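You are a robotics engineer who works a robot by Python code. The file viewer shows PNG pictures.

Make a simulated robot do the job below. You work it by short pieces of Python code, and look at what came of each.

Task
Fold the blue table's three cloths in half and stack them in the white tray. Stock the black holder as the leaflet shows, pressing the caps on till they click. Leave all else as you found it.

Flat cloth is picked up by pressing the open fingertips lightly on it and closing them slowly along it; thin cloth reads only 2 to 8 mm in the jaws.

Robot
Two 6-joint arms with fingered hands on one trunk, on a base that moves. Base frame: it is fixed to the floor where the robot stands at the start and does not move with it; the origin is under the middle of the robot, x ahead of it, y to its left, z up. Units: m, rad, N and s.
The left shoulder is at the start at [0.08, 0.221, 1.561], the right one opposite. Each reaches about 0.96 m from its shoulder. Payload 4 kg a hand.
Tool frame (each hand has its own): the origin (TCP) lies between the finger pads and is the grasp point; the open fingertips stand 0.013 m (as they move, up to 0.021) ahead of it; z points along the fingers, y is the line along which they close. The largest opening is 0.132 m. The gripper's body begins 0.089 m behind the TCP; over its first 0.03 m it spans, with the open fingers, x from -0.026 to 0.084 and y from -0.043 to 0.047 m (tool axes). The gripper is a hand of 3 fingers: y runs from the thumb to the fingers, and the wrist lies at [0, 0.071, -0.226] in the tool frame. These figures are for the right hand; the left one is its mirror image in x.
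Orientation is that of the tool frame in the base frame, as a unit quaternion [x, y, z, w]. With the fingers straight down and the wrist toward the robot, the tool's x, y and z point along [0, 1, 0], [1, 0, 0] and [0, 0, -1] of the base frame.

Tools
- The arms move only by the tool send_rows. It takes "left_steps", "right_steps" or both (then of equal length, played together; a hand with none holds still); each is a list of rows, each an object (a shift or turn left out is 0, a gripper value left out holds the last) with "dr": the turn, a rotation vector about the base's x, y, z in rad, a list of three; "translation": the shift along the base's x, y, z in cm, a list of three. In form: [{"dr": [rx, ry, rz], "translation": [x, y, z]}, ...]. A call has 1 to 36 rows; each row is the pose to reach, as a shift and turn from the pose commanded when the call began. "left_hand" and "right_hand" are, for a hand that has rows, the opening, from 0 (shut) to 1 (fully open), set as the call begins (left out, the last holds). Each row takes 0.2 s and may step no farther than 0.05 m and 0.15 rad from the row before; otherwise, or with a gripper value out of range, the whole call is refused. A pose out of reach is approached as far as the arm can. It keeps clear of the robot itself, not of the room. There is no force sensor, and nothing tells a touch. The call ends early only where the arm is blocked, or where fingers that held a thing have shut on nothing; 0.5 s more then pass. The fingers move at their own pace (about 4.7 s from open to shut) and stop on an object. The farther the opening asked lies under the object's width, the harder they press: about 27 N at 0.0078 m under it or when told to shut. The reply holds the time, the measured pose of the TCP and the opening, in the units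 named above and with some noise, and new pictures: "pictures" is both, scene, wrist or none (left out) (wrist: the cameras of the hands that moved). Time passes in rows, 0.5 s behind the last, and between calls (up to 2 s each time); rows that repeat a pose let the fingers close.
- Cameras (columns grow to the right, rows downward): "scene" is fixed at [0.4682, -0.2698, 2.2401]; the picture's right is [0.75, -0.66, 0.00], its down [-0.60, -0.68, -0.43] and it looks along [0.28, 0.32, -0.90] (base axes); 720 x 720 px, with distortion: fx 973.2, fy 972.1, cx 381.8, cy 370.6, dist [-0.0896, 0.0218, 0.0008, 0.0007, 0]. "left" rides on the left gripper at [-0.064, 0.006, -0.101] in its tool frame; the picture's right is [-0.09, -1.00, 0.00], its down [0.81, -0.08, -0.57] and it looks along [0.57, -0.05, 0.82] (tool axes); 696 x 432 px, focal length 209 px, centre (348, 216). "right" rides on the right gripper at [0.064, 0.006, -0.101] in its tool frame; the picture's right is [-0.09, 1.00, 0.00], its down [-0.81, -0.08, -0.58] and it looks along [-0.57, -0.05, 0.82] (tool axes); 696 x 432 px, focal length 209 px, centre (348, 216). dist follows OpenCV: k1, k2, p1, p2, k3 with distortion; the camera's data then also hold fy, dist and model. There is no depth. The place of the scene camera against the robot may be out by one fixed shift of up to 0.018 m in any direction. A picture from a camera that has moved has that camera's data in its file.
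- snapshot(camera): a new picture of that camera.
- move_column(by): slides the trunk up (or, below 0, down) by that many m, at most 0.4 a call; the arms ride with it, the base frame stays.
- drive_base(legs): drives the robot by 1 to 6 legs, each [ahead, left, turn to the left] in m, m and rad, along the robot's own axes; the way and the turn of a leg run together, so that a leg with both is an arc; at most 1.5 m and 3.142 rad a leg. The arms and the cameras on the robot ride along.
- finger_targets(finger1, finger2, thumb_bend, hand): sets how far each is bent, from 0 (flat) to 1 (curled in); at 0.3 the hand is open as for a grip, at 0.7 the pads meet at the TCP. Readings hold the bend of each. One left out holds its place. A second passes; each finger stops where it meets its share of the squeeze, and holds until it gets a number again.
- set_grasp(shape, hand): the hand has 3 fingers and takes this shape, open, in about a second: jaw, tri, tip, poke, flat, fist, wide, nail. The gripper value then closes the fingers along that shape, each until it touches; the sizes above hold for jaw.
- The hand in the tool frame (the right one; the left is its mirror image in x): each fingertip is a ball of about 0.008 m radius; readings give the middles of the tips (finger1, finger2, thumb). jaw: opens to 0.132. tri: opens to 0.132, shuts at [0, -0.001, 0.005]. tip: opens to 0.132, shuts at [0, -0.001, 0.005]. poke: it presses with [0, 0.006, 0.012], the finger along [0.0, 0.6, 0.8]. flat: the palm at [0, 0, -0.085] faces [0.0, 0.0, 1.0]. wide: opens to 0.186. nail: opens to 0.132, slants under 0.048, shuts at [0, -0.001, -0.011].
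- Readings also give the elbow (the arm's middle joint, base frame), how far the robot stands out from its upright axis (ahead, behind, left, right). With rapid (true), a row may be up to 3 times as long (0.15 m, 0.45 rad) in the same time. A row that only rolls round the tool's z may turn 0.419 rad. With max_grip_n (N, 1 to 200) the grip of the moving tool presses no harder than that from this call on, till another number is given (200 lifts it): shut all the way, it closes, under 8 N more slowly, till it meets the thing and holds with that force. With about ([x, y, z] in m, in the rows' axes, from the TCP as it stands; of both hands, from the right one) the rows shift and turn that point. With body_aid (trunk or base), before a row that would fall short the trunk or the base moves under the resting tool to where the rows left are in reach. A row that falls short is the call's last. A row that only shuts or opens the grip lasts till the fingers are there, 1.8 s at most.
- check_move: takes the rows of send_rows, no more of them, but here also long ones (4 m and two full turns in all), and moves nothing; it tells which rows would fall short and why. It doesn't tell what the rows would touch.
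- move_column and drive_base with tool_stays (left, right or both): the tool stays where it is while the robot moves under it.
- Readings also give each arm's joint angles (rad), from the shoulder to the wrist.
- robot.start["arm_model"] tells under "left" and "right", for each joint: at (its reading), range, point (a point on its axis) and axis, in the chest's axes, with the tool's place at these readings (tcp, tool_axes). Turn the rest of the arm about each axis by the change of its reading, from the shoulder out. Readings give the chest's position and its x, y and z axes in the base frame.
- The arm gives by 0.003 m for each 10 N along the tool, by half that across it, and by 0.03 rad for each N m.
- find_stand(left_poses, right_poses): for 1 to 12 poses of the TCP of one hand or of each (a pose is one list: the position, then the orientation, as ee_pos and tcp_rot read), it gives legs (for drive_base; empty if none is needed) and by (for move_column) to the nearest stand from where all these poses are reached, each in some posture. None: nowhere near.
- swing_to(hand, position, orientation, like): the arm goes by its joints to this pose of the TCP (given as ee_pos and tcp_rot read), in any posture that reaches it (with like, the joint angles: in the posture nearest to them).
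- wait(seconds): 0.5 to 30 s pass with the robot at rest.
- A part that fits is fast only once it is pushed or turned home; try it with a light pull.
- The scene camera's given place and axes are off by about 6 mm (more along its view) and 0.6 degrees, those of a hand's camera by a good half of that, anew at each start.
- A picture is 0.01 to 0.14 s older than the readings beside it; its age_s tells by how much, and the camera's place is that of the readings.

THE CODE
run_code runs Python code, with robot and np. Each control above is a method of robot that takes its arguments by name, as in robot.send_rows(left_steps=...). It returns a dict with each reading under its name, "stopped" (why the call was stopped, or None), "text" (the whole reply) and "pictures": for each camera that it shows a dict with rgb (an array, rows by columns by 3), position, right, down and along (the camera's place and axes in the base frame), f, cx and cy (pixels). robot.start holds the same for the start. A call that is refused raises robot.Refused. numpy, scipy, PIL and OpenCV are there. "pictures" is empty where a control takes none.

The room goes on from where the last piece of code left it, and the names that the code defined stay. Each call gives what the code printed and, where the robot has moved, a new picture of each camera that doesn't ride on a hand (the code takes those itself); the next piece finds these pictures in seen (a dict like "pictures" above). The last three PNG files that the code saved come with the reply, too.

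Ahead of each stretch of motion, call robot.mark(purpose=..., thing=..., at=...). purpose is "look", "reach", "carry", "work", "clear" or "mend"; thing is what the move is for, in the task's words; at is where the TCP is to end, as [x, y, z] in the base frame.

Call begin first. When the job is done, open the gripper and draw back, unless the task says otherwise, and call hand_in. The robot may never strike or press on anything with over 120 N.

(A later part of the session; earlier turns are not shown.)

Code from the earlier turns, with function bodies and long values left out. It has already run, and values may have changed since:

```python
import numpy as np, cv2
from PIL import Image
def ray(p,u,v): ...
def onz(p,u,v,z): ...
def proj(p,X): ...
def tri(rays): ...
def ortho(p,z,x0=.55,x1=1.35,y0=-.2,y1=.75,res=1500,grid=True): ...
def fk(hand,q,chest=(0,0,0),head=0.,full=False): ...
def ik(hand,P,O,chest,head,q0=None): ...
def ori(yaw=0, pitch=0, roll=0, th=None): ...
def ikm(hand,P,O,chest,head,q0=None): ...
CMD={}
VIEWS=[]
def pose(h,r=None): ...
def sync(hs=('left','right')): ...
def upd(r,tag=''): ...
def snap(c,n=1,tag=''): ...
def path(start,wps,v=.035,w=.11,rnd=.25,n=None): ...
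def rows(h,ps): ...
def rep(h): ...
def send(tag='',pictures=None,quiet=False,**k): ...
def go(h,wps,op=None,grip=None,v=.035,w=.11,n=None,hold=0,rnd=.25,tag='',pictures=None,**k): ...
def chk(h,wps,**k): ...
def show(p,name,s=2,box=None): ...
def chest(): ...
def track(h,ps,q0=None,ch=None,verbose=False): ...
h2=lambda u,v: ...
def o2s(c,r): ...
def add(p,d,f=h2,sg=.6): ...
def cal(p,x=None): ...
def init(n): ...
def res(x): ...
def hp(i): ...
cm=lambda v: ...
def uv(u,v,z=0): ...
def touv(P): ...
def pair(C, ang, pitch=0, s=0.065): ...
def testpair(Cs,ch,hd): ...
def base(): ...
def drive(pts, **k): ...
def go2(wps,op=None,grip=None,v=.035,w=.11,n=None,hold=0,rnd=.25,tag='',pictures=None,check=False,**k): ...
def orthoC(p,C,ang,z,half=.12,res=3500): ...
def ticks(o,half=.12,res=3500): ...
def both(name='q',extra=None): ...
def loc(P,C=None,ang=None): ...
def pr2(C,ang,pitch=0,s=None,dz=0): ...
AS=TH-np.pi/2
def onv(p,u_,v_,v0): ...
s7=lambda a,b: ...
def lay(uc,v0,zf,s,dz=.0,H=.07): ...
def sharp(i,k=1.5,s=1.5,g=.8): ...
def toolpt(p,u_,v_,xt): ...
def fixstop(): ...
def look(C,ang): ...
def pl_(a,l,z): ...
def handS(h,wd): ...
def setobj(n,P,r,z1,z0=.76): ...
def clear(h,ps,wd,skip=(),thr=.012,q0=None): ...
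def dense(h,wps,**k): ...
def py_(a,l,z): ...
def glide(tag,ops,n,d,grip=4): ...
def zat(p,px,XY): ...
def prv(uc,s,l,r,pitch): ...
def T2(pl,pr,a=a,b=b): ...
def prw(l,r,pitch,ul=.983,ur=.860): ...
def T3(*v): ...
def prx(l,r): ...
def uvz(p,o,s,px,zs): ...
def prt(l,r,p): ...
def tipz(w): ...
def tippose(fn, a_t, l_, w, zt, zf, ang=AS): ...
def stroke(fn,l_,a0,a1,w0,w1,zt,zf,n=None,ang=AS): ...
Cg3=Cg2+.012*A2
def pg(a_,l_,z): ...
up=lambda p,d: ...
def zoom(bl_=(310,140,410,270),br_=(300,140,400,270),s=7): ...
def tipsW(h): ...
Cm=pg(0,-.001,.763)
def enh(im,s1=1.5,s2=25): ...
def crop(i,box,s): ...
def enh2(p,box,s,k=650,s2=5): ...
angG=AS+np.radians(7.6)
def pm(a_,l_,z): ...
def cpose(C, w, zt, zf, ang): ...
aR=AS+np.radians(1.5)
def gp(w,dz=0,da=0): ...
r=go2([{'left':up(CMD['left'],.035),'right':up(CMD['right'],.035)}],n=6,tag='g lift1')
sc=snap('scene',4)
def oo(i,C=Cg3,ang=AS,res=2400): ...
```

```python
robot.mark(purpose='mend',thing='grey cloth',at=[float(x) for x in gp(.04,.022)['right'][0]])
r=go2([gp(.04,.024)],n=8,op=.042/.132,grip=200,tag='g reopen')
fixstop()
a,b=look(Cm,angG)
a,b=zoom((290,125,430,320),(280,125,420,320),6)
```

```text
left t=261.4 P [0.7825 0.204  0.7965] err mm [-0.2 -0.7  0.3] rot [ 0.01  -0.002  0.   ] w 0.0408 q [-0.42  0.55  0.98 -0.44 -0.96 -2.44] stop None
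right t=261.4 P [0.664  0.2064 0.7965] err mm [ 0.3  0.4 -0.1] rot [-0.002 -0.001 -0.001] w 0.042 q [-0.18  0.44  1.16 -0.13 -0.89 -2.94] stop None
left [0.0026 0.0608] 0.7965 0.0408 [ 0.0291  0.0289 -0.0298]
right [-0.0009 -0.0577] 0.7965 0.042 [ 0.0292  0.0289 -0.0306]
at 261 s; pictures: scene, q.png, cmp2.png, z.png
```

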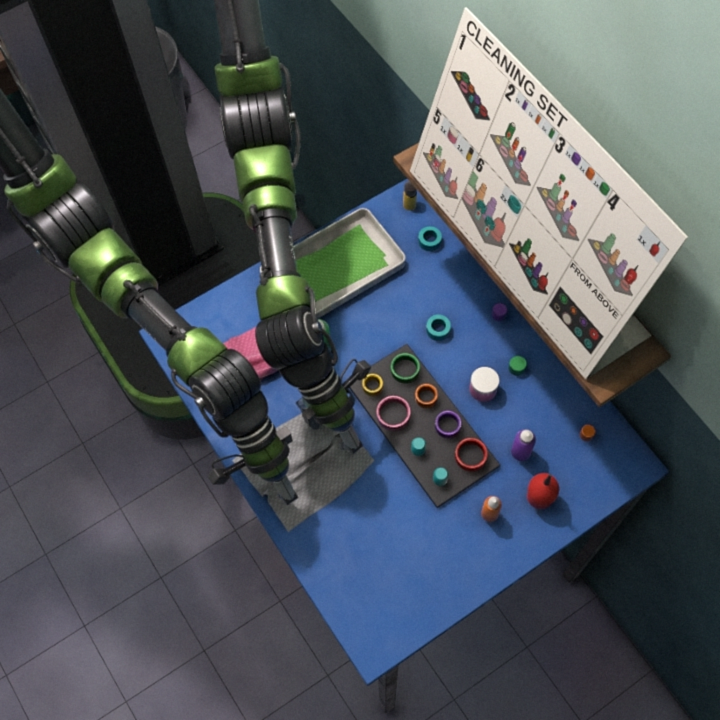

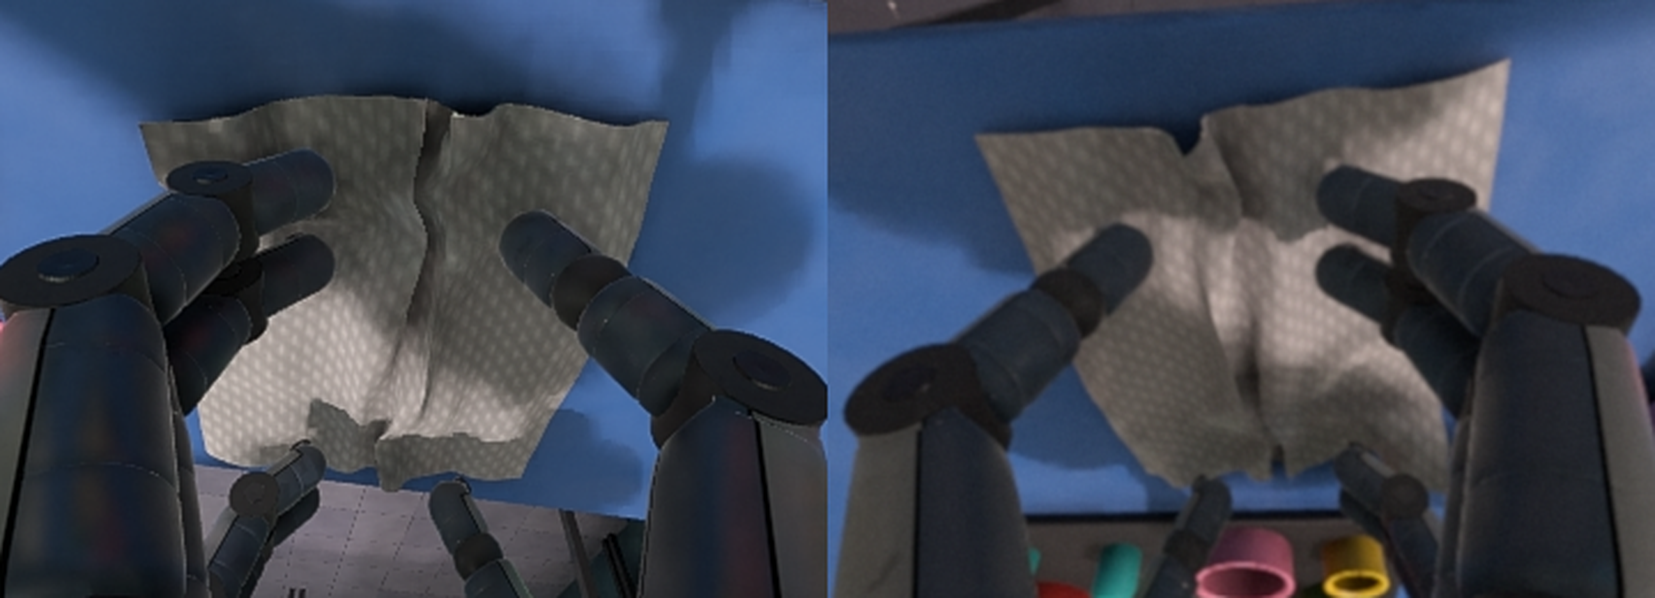

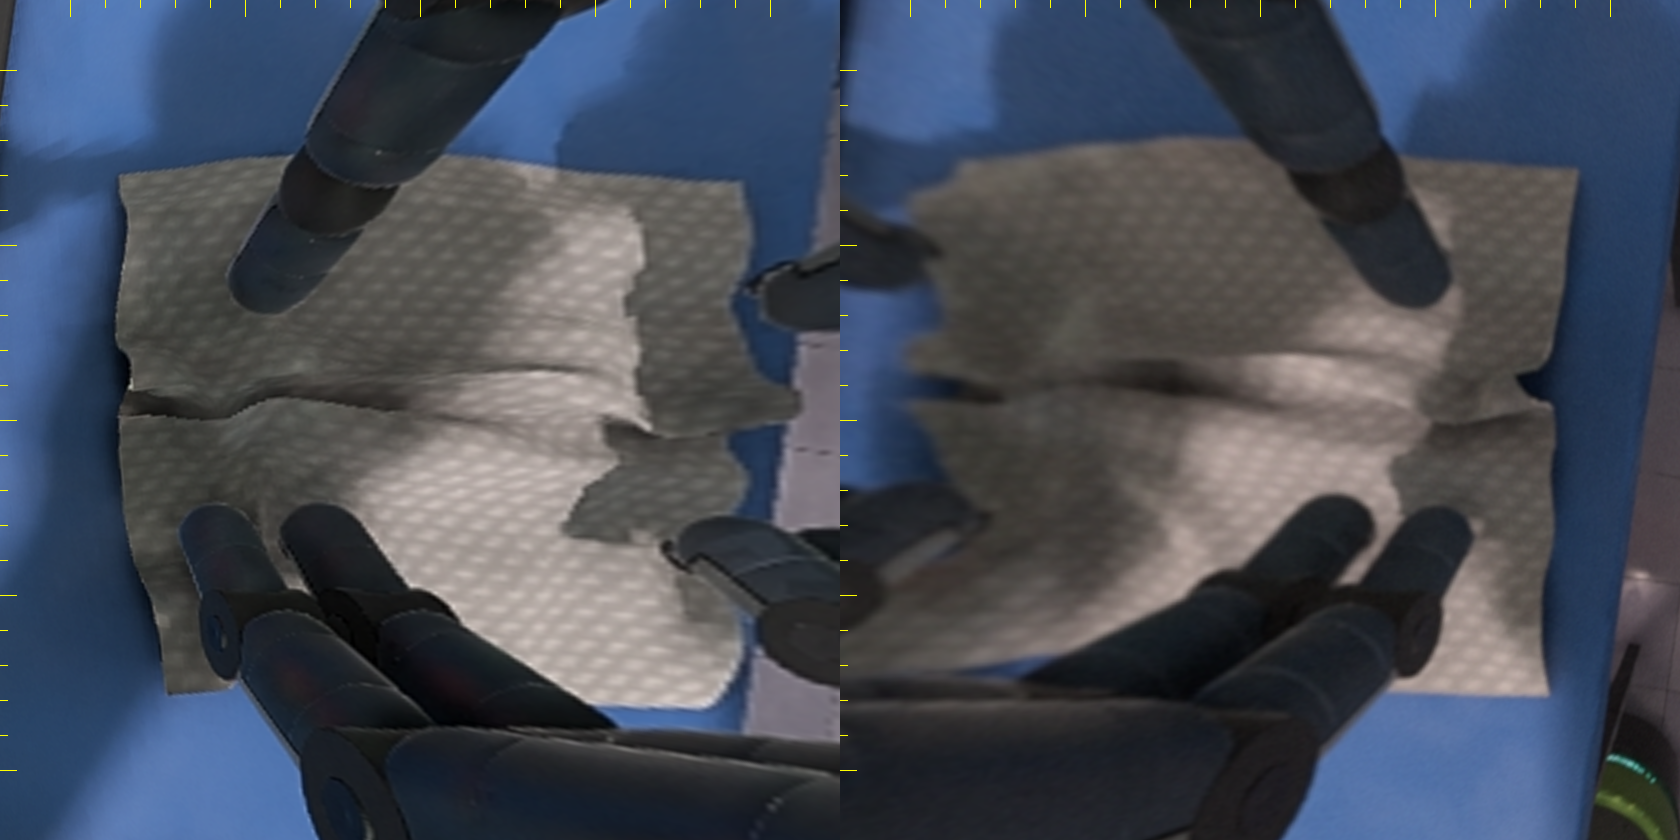

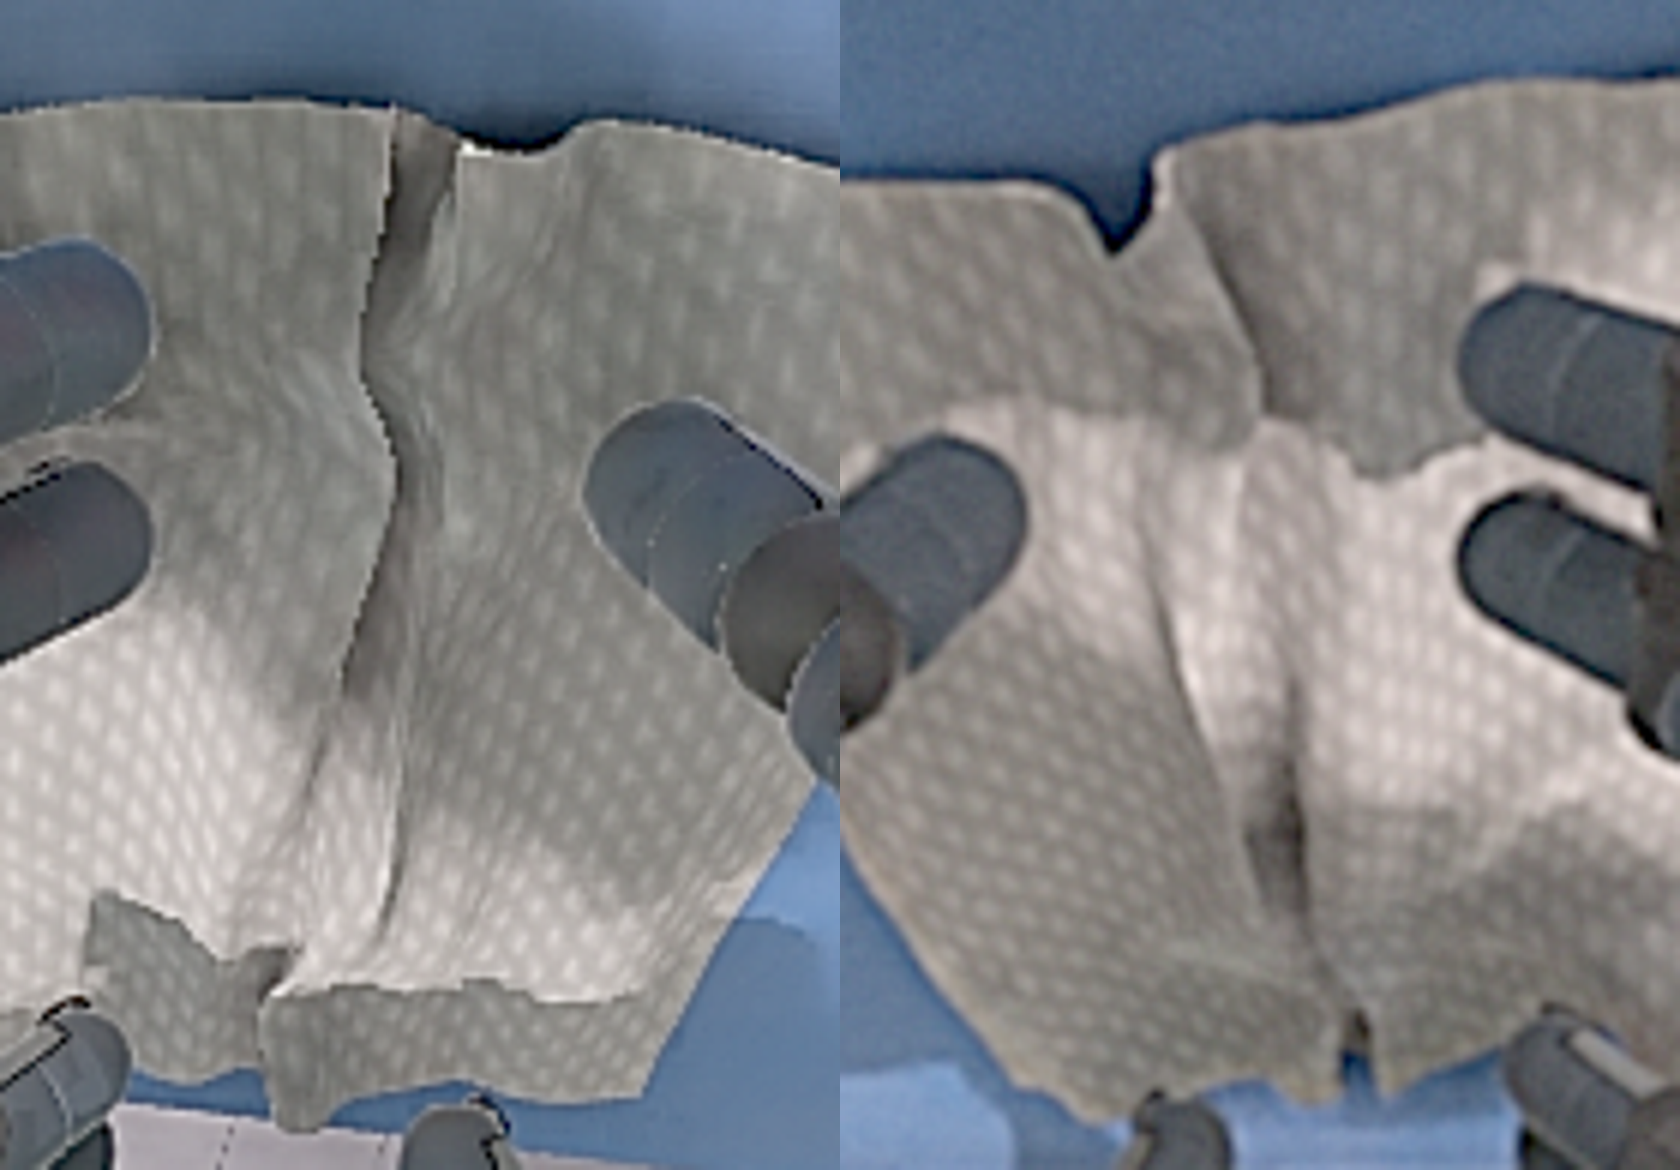

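```python
def gq(w,dz=0,aL=-.0015,aRr=-.002,lL=.063,lR=-.061,dzt=-.0003): 
    return {'left':cpose(pm(aL,lL,0),w,.7689+dz+dzt,.7668+dz,angG),'right':cpose(pm(aRr,lR,0),w,.7693+dz+dzt,.7672+dz,aR)}
robot.mark(purpose='mend',thing='grey cloth',at=[float(x) for x in gq(.081)['right'][0]])
r=go2([gq(.081,.018),gq(.081,.014)],n=7,op=.081/.132,tag='g wide')
r=go2([gq(.081,.006),gq(.081,.0004)],n=3,tag='g press')
fixstop()
for h in('left','right'):
    for T in tipsW(h): print('   ',loc(T,Cm,angG),T[2].round(4))
r=go2([gq(.119,.0004)],n=8,op=.119/.132,tag='g stretch')
fixstop()
a,b=look(Cm,angG)
for h in('left','right'):
    for T in tipsW(h): print('   ',loc(T,Cm,angG),T[2].round(4))
```

```text
left t=263.8 P [0.7845 0.2074 0.786 ] err mm [-0.2 -0.8 -0.3] rot [ 0.002 -0.002  0.   ] w 0.0808 q [-0.42  0.54  0.97 -0.45 -0.93 -2.42] stop None
right t=263.8 P [0.6608 0.2076 0.7865] err mm [ 0.1  0.1 -0.2] rot [-0.002  0.006 -0.001] w 0.08 q [-0.18  0.44  1.13 -0.13 -0.87 -2.94] stop None
left t=264.7 P [0.7843 0.2078 0.775 ] err mm [-0.4 -0.4  2.3] rot [ 0.004 -0.004 -0.002] w 0.0808 q [-0.42  0.55  0.92 -0.46 -0.9  -2.4 ] stop None
right t=264.7 P [0.6606 0.2073 0.7753] err mm [-0.1 -0.2  2.2] rot [-0.     0.004  0.001] w 0.08 q [-0.18  0.45  1.08 -0.14 -0.83 -2.94] stop None
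    [-0.0493  0.075 ] 0.7692
    [-0.0495  0.0501] 0.7696
    [0.0479 0.0626] 0.7709
    [-0.0511 -0.0682] 0.7704
    [-0.0481 -0.0439] 0.7687
    [ 0.0471 -0.067 ] 0.7712
left t=267.3 P [0.7841 0.208  0.7737] err mm [-0.6 -0.1  1.1] rot [ 0.006 -0.002  0.002] w 0.1116 q [-0.42  0.56  0.91 -0.45 -0.9  -2.4 ] stop None
right t=267.3 P [0.6607 0.2074 0.7742] err mm [-0.  -0.   1.2] rot [ 0.     0.006 -0.001] w 0.1112 q [-0.18  0.46  1.08 -0.14 -0.83 -2.94] stop None
left [-0.0014  0.0624] 0.7737 0.1116 [ 0.0654  0.0637 -0.0636]
right [-0.002 -0.061] 0.7742 0.1112 [ 0.0649  0.0651 -0.0625]
    [-0.0668  0.0747] 0.7678
    [-0.0651  0.0507] 0.7693
    [0.0622 0.0622] 0.7694
    [-0.0677 -0.0656] 0.7692
    [-0.0654 -0.042 ] 0.7689
    [ 0.0602 -0.0681] 0.7694
at 267 s; pictures: scene, q.png, cmp2.png
```

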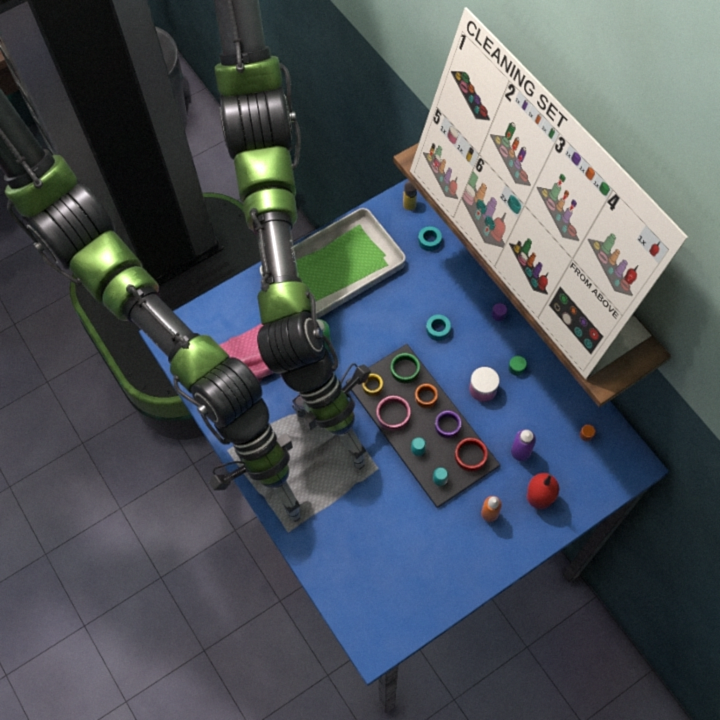

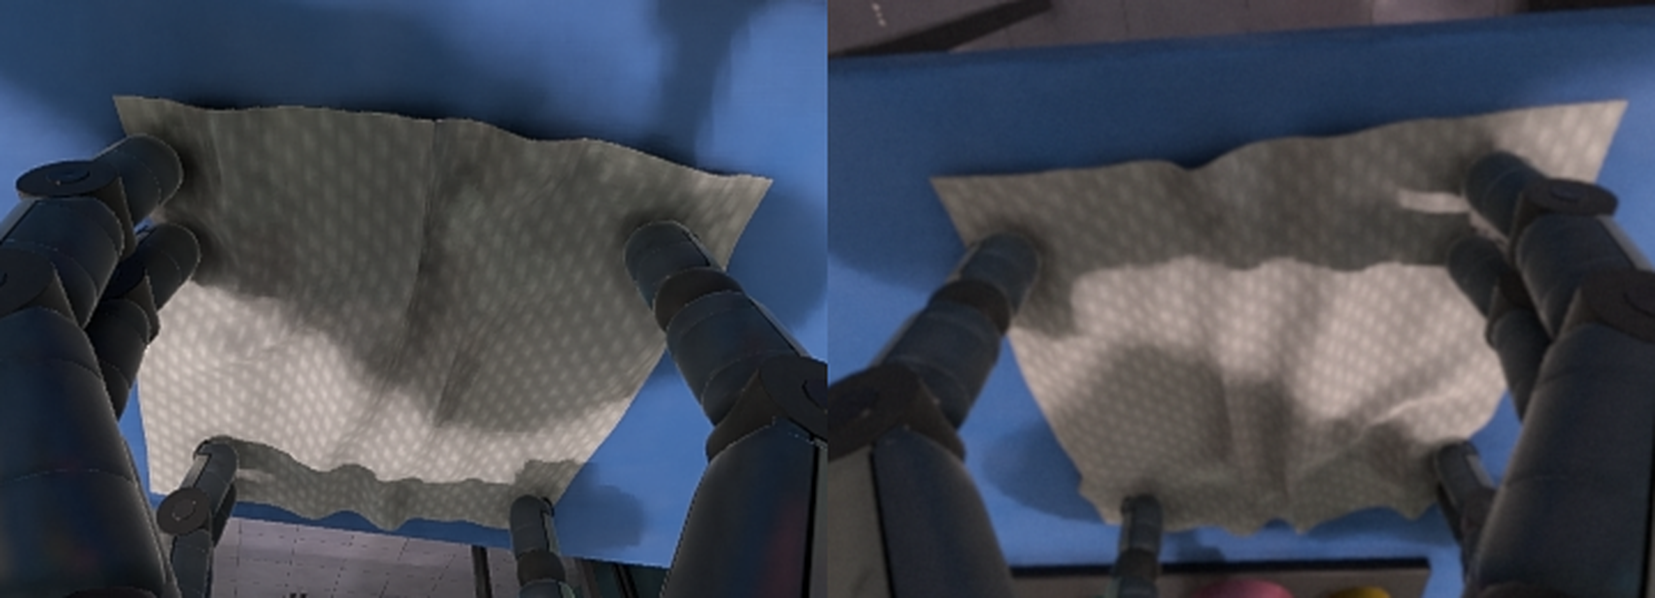

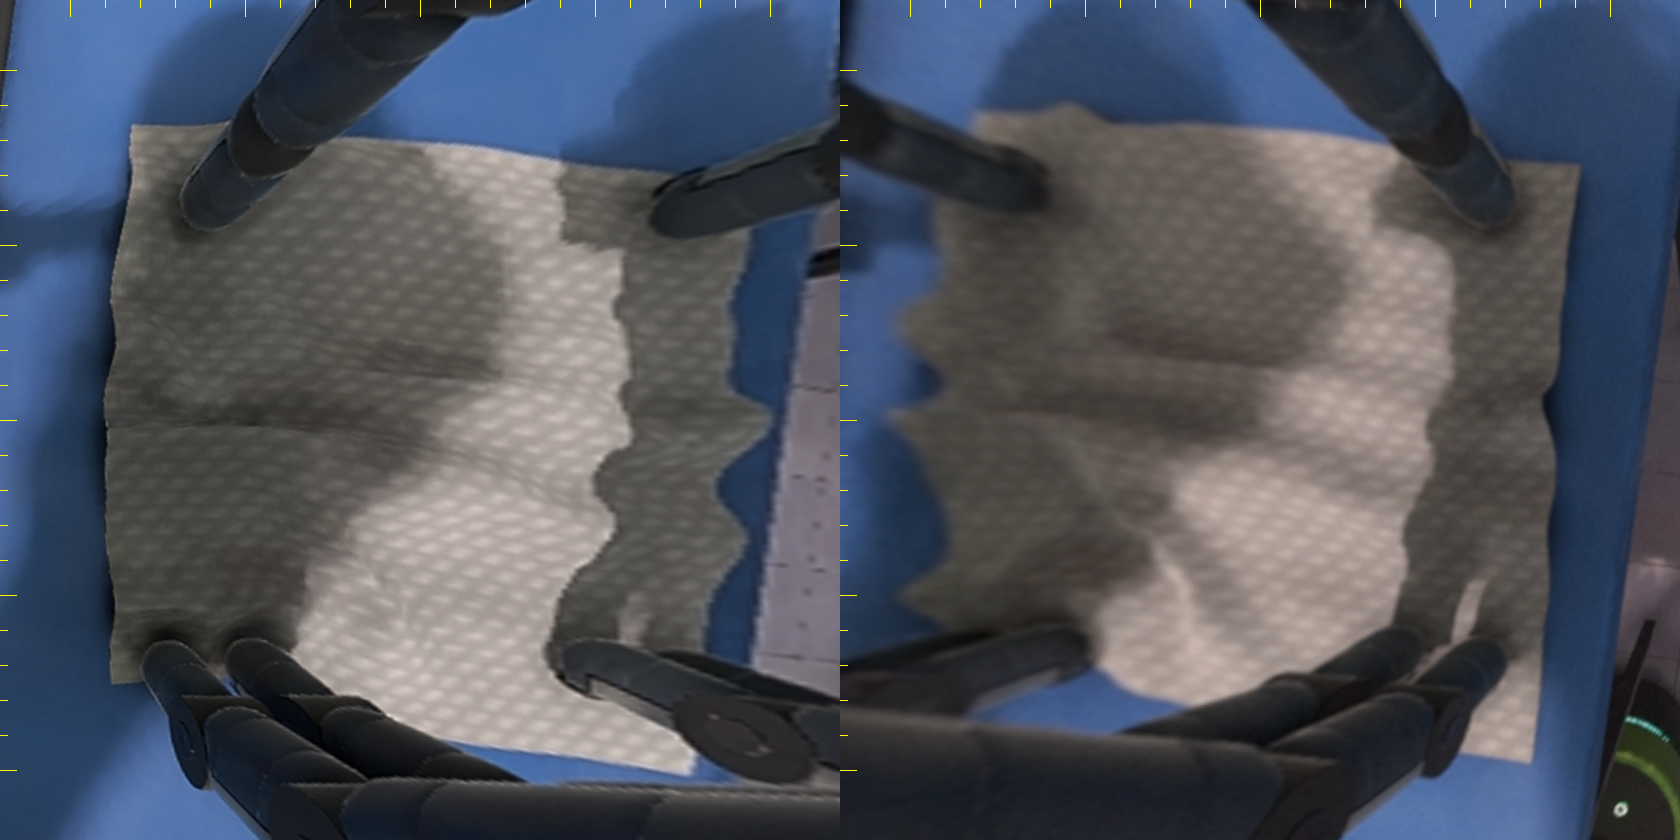

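```python
for i,p in enumerate(VIEWS[:135]):
    if p['cam']!='scene':
        print(i,p['cam'][0],touv(p['tool'][0]).round(3),round(p['tool'][0][2],3),round(p['tips'][0,1]-p['tips'][2,1]-.0165,3),end=' | ')
```

```text
1 r [ 0.473 -0.415] 1.151 0.132 | 2 l [0.372 0.318] 1.082 0.05 | 5 l [0.712 0.509] 1.082 0.05 | 6 r [ 0.734 -0.231] 1.152 0.132 | 7 l [0.712 0.509] 0.952 0.05 | 8 r [ 0.735 -0.23 ] 1.022 0.132 | 9 l [0.698 0.512] 0.839 0.05 | 10 l [0.699 0.513] 0.779 0.05 | 11 l [0.698 0.513] 0.775 0.05 | 12 l [0.698 0.514] 0.775 -0.0 | 14 l [0.699 0.513] 0.78 0.09 | 15 l [0.699 0.511] 0.775 0.053 | 17 l [0.699 0.512] 0.774 0.095 | 19 l [0.695 0.152] 0.849 0.068 | 20 r [0.692 0.022] 0.851 0.069 | 21 l [0.695 0.151] 0.774 0.068 | 22 r [0.692 0.019] 0.775 0.069 | 23 l [0.695 0.151] 0.774 0.039 | 24 r [0.692 0.02 ] 0.775 0.042 | 25 l [0.695 0.151] 0.774 0.019 | 26 r [0.692 0.02 ] 0.775 0.045 | 27 r [0.688 0.02 ] 0.775 0.036 | 28 r [0.684 0.02 ] 0.775 0.036 | 29 l [0.695 0.151] 0.775 0.02 | 30 l [0.695 0.151] 0.775 0.02 | 31 l [0.688 0.151] 0.774 -0.008 | 32 r [0.692 0.021] 0.799 0.059 | 33 l [0.688 0.148] 0.804 -0.008 | 34 r [0.692 0.021] 0.799 0.059 | 35 r [0.687 0.027] 0.775 0.066 | 36 l [0.688 0.148] 0.804 -0.008 | 37 r [0.687 0.027] 0.774 0.023 | 38 l [0.681 0.152] 0.786 0.074 | 39 r [0.687 0.027] 0.774 -0.006 | 40 l [0.678 0.149] 0.775 0.029 | 41 l [0.678 0.149] 0.775 -0.007 | 42 r [0.687 0.027] 0.774 -0.006 | 43 l [0.682 0.149] 0.897 -0.007 | 44 r [0.682 0.027] 0.902 -0.006 | 46 l [0.878 0.576] 0.897 -0.009 | 47 r [0.756 0.573] 0.902 -0.008 | 49 l [0.983 0.581] 0.784 -0.009 | 50 r [0.86  0.583] 0.786 -0.008 | 52 r [0.86  0.583] 0.786 -0.008 | 54 l [0.983 0.58 ] 0.787 0.018 | 55 r [0.86 0.58] 0.787 0.017 | 56 l [0.98 0.62] 0.84 0.018 | 57 r [0.857 0.62 ] 0.84 0.017 | 60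 l [0.759 0.524] 0.78 0.069 | 61 r [0.633 0.527] 0.781 0.07 | 62 l [0.759 0.525] 0.774 0.042 | 63 r [0.633 0.528] 0.774 0.001 | 64 l [0.76  0.524] 0.792 0.047 | 65 r [0.632 0.528] 0.791 0.056 | 66 l [0.758 0.516] 0.774 0.064 | 67 l [0.758 0.516] 0.773 0.006 | 68 r [0.632 0.528] 0.791 0.056 | 69 l [0.753 0.52 ] 0.823 -0.005 | 70 r [0.632 0.528] 0.791 0.056 | 71 l [0.755 0.522] 0.8 -0.005 | 72 r [0.64  0.529] 0.775 0.062 | 73 l [0.753 0.475] 0.797 -0.005 | 74 r [0.637 0.485] 0.775 0.062 | 76 l [0.757 0.463] 0.776 -0.005 | 77 l [0.757 0.489] 0.776 0.057 | 78 r [0.635 0.502] 0.777 0.062 | 80 l [0.757 0.489] 0.776 0.057 | 81 r [0.635 0.502] 0.777 0.062 | 84 l [0.771 0.45 ] 0.823 0.049 | 86 l [0.762 0.299] 0.781 0.049 | 87 r [0.626 0.302] 0.782 0.048 | 88 l [0.764 0.3  ] 0.774 0.009 | 89 r [0.626 0.303] 0.775 0.005 | 90 l [0.763 0.312] 0.776 0.03 | 91 r [0.627 0.315] 0.775 0.027 | 92 l [0.764 0.308] 0.775 0.039 | 93 r [0.626 0.309] 0.775 0.042 | 94 l [0.765 0.318] 0.774 0.015 | 95 r [0.627 0.319] 0.774 0.02 | 96 l [0.764 0.326] 0.774 0.001 | 97 r [0.627 0.329] 0.774 0.009 | 98 l [0.764 0.326] 0.774 0.001 | 99 r [0.627 0.329] 0.774 0.009 | 100 l [0.765 0.326] 0.774 -0.006 | 101 r [0.627 0.33 ] 0.776 -0.016 | 102 l [0.765 0.326] 0.802 -0.006 | 103 r [0.629 0.325] 0.801 0.045 | 104 l [0.765 0.326] 0.802 -0.006 | 105 r [0.637 0.315] 0.776 0.039 | 106 l [0.765 0.326] 0.802 -0.006 | 107 r [0.637 0.315] 0.776 0.013 | 108 l [0.765 0.326] 0.802 -0.006 | 109 r [0.643 0.296] 0.775 0.056 | 110 l [0.765 0.327] 0.802 -0.006 | 111 r [0.639 0.315] 0.776 0.04 | 112 l [0.765 0.326] 0.802 -0.006 | 113 r [0.643 0.296] 0.775 0.072 | 114 l [0.765 0.327] 0.803 -0.006 | 115 r [0.639 0.313] 0.775 0.038 | 116 l [0.765 0.326] 0.802 -0.006 | 117 r [0.639 0.314] 0.774 0.016 | 118 l [0.765 0.327] 0.802 -0.006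 | 119 r [0.639 0.308] 0.774 0.015 | 120 l [0.765 0.326] 0.802 -0.006 | 121 r [0.639 0.304] 0.774 -0.004 | 122 l [0.764 0.329] 0.945 -0.006 | 123 r [0.631 0.331] 0.946 -0.003 | 125 l [0.989 0.515] 0.847 -0.006 | 126 r [0.855 0.515] 0.847 -0.003 | 128 l [0.988 0.58 ] 0.79 -0.006 | 129 r [0.855 0.589] 0.791 -0.003 | 130 l [0.988 0.58 ] 0.792 0.017 | 131 r [0.855 0.585] 0.792 0.018 | 132 l [0.988 0.58 ] 0.792 0.017 | 133 r [0.855 0.585] 0.792 0.018 | 134 l [0.985 0.621] 0.841 0.017 |
at 267 s; pictures: none, as the robot has not moved
```

```python
def cr(i,s=1.5,bx=(150,90,550,370)):
    p=VIEWS[i];im=Image.fromarray(sharp(p['rgb'],.8,1.3,.7)).crop(bx).resize((int((bx[2]-bx[0])*s),int((bx[3]-bx[1])*s)),Image.BICUBIC)
    im=np.array(im);cv2.putText(im,str(i),(5,25),cv2.FONT_HERSHEY_SIMPLEX,.9,(255,255,0),2);return im
Image.fromarray(np.vstack([np.hstack([cr(i) for i in r_]) for r_ in((23,25,31),(24,28,32),(33,34,35))])).save('w.png')
Image.fromarray(np.vstack([np.hstack([cr(i) for i in r_]) for r_ in((36,37,39),(38,40,41),(42,43,44))])).save('w2.png')
```

```text
at 267 s; pictures: w.png, w2.png
```

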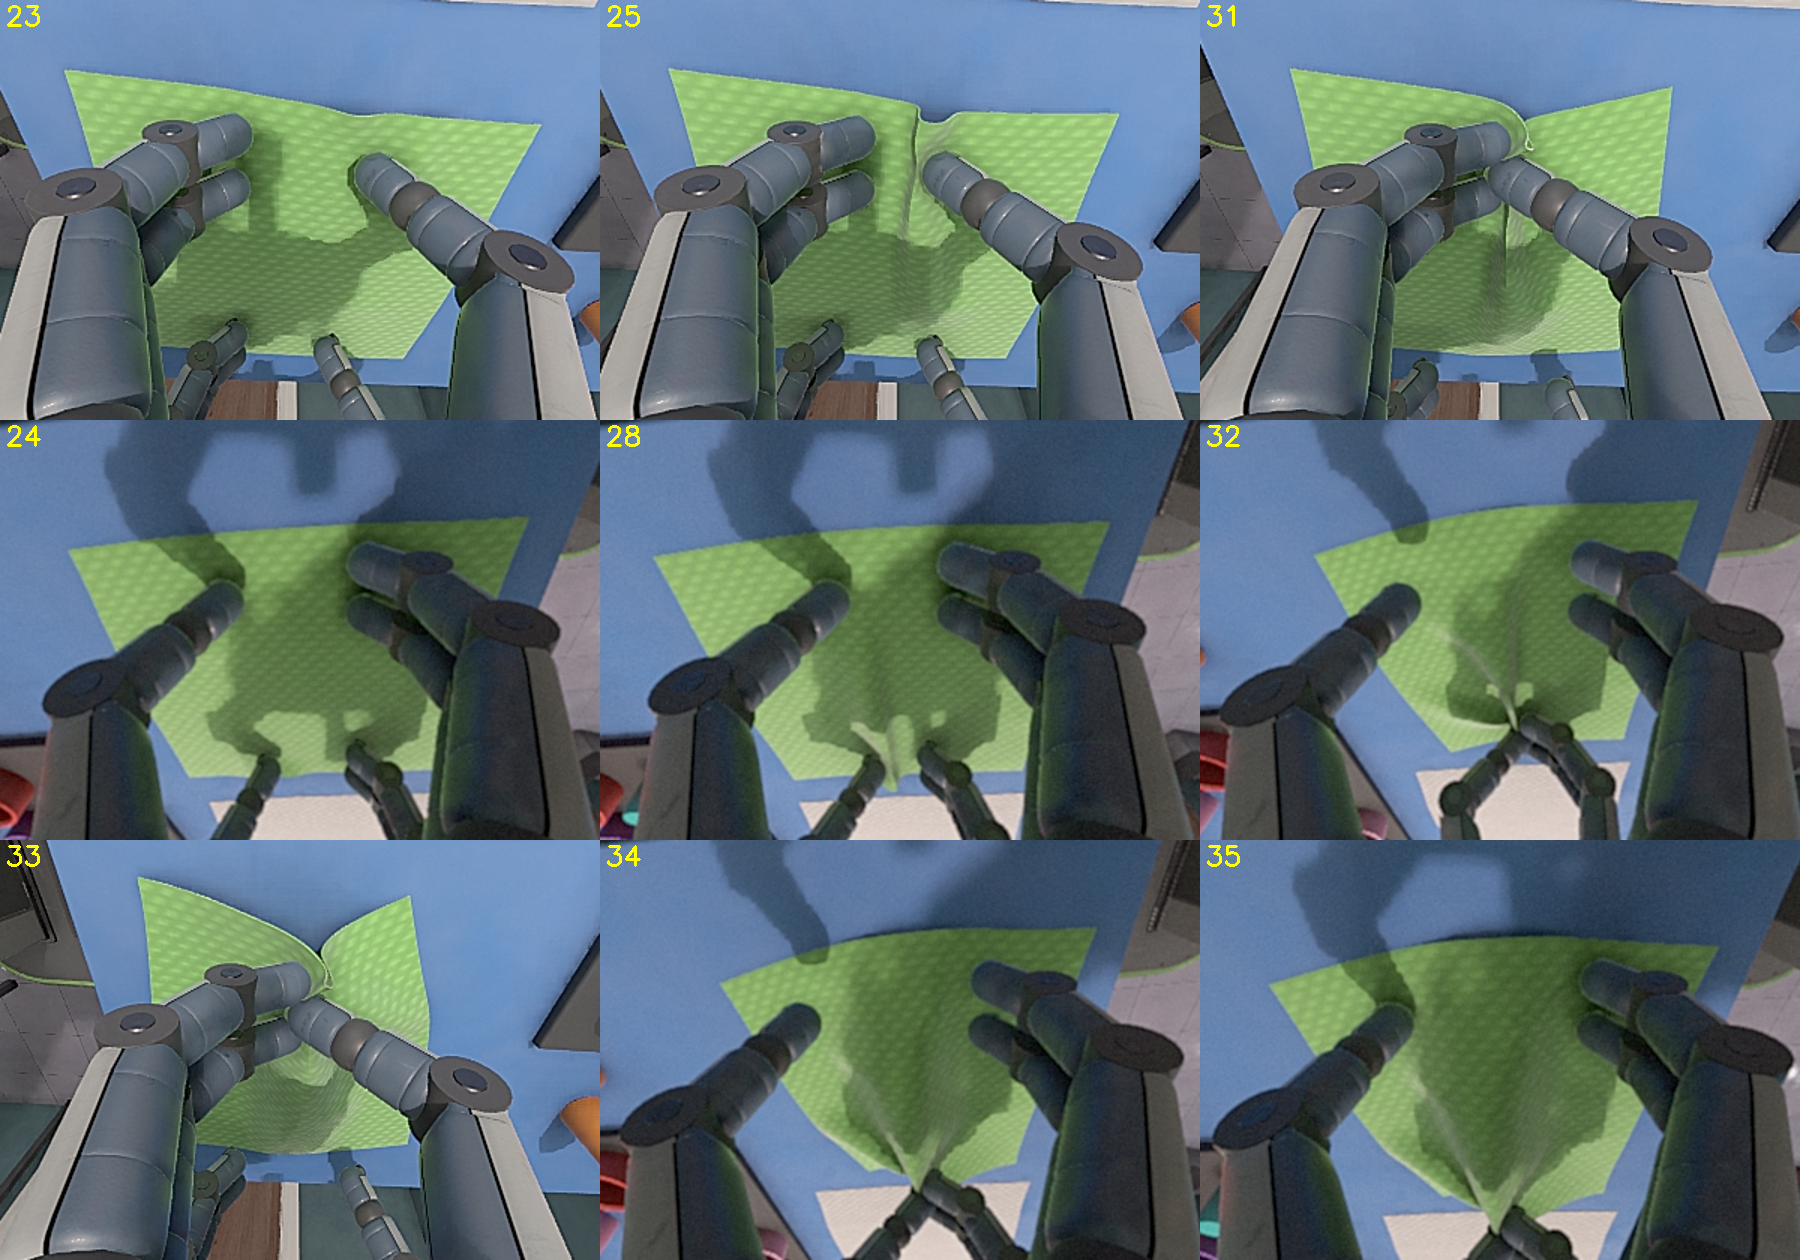

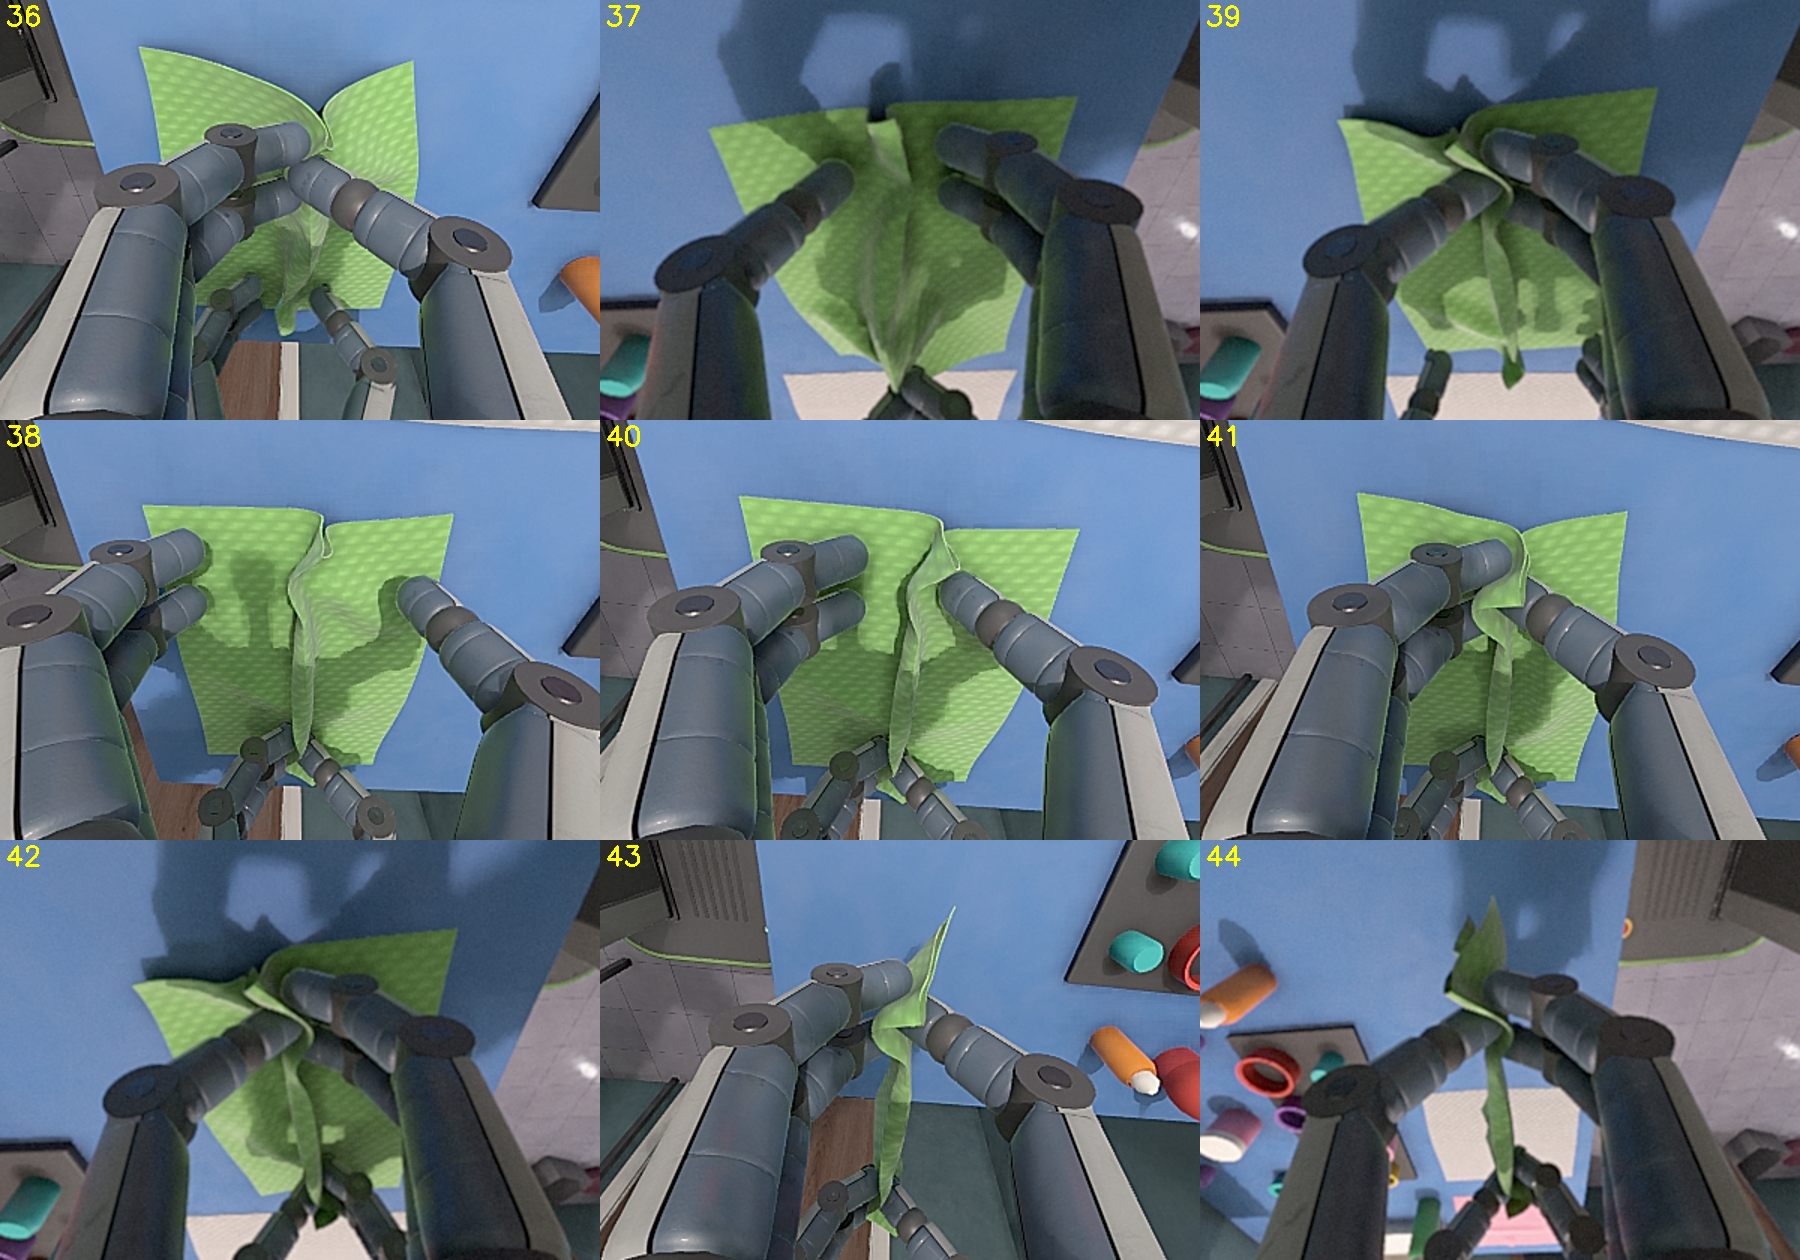

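```python
def lp(w,dz=0,a_=.003,l_=.060): return cpose(pm(a_,l_,0),w,.7689+dz,.7668+dz,angG)
robot.mark(purpose='reach',thing='grey cloth',at=[float(x) for x in lp(.048)[0]])
r=go('left',[up(CMD['left'],.02)],n=3,tag='gl up');fixstop()
r=go('left',[lp(.048,.022),lp(.048,.016)],n=11,op=.048/.132,tag='gl narrow');fixstop()
r=go('left',[lp(.048,.007),lp(.048,0)],n=3,tag='gl press');fixstop()
a,b=look(Cm,angG)
for T in tipsW('left'): print('   ',loc(T,Cm,angG),T[2].round(4))
```

```text
left t=268.4 P [0.7843 0.208  0.7932] err mm [-0.4 -0.1  0.6] rot [0.002 0.    0.002] w 0.1204 q [-0.42  0.54  0.99 -0.43 -0.96 -2.44] stop None
left t=272.1 P [0.7813 0.2035 0.7885] err mm [-0.5 -0.2  0.1] rot [ 0.005 -0.002  0.002] w 0.048 q [-0.43  0.56  0.95 -0.45 -0.93 -2.41] stop None
left t=273.2 P [0.7815 0.2027 0.775 ] err mm [-0.3 -1.   2.6] rot [ 0.007 -0.004  0.   ] w 0.0484 q [-0.42  0.58  0.88 -0.47 -0.88 -2.39] stop None
left [0.0039 0.0597] 0.775 0.0484 [ 0.032   0.032  -0.0324]
right [-0.0024 -0.0609] 0.7742 0.1108 [ 0.0649  0.0644 -0.0625]
    [-0.0281  0.0717] 0.7701
    [-0.0281  0.0476] 0.7697
    [0.0363 0.06  ] 0.7713
at 273 s; pictures: scene, q.png, cmp2.png
```

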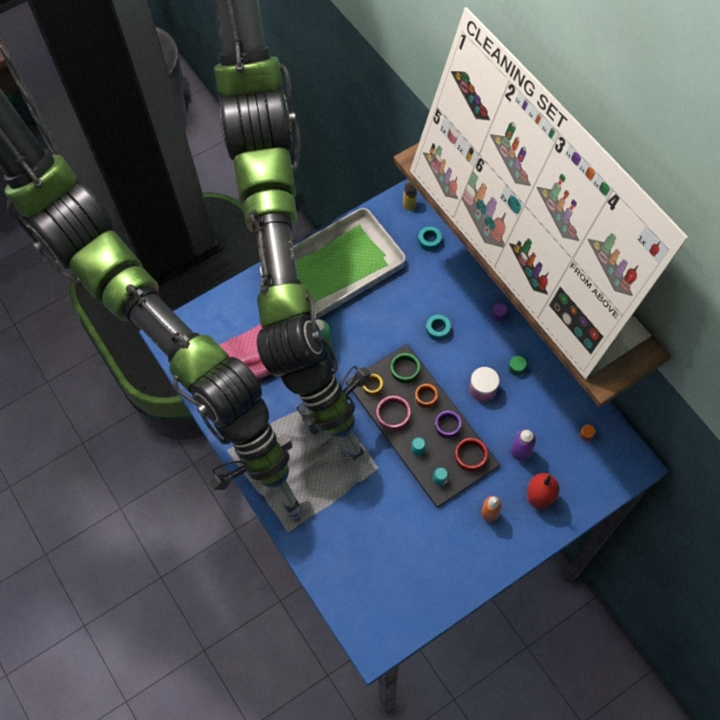

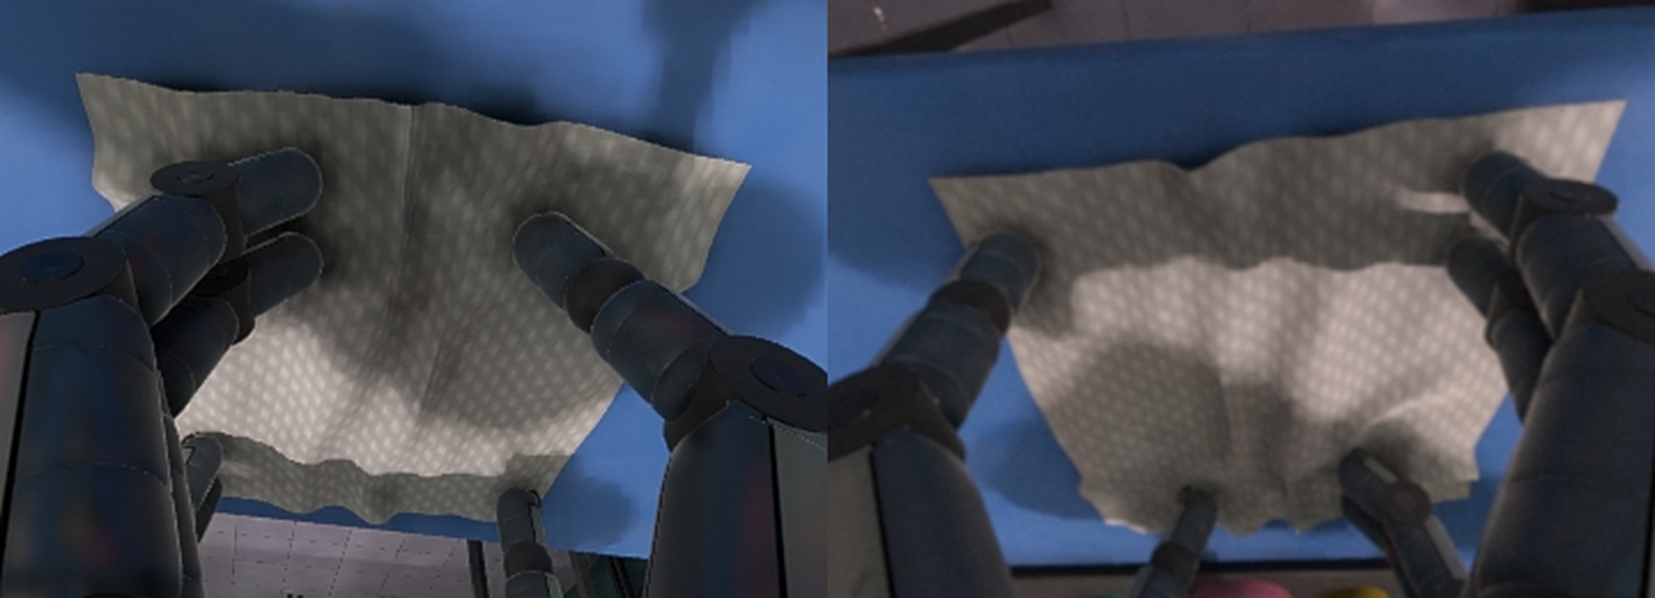

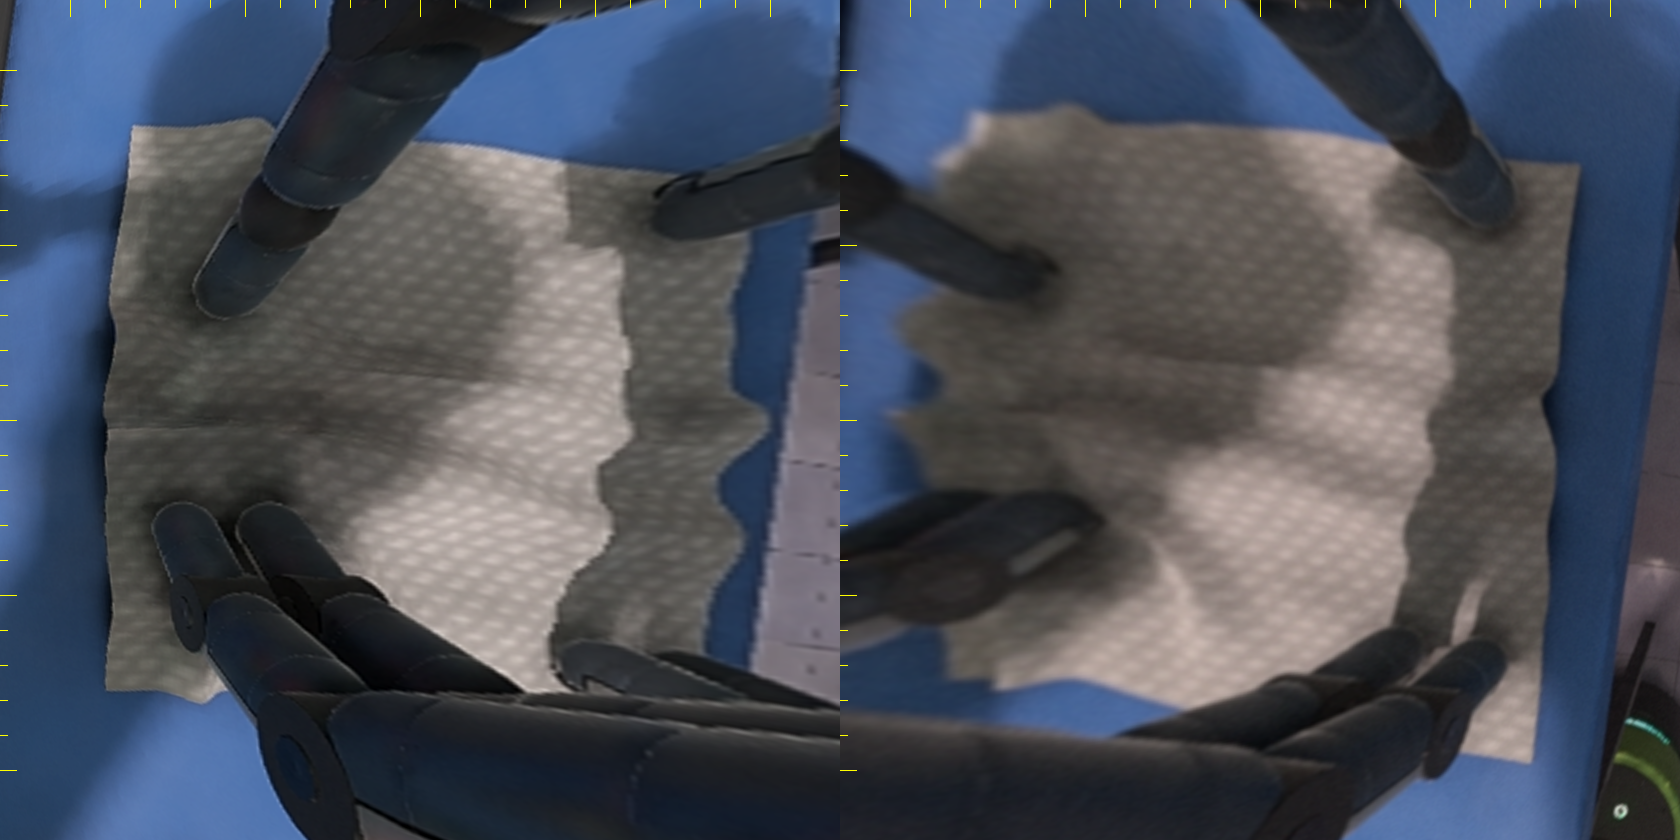

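```python
r=go('left',[lp(.048,-.0003)],n=14,op=0,grip=7.5,tag='gl close');fixstop()
a,b=look(Cm,angG)
for T in tipsW('left'): print('   ',loc(T,Cm,angG),T[2].round(4))
```

```text
left t=278.4 P [0.7813 0.2033 0.7739] err mm [-0.5 -0.4  1.8] rot [ 0.005 -0.002  0.002] w 0.0044 q [-0.43  0.57  0.88 -0.47 -0.88 -2.38] stop None
left [0.0033 0.0595] 0.7739 0.0044 [0.0171 0.0174 0.0047]
right [-0.0022 -0.061 ] 0.7742 0.1112 [ 0.0649  0.0655 -0.0625]
    [-0.0138  0.0719] 0.7694
    [-0.014   0.0473] 0.7699
    [-0.0014  0.0593] 0.7719
at 278 s; pictures: scene, q.png, cmp2.png
```

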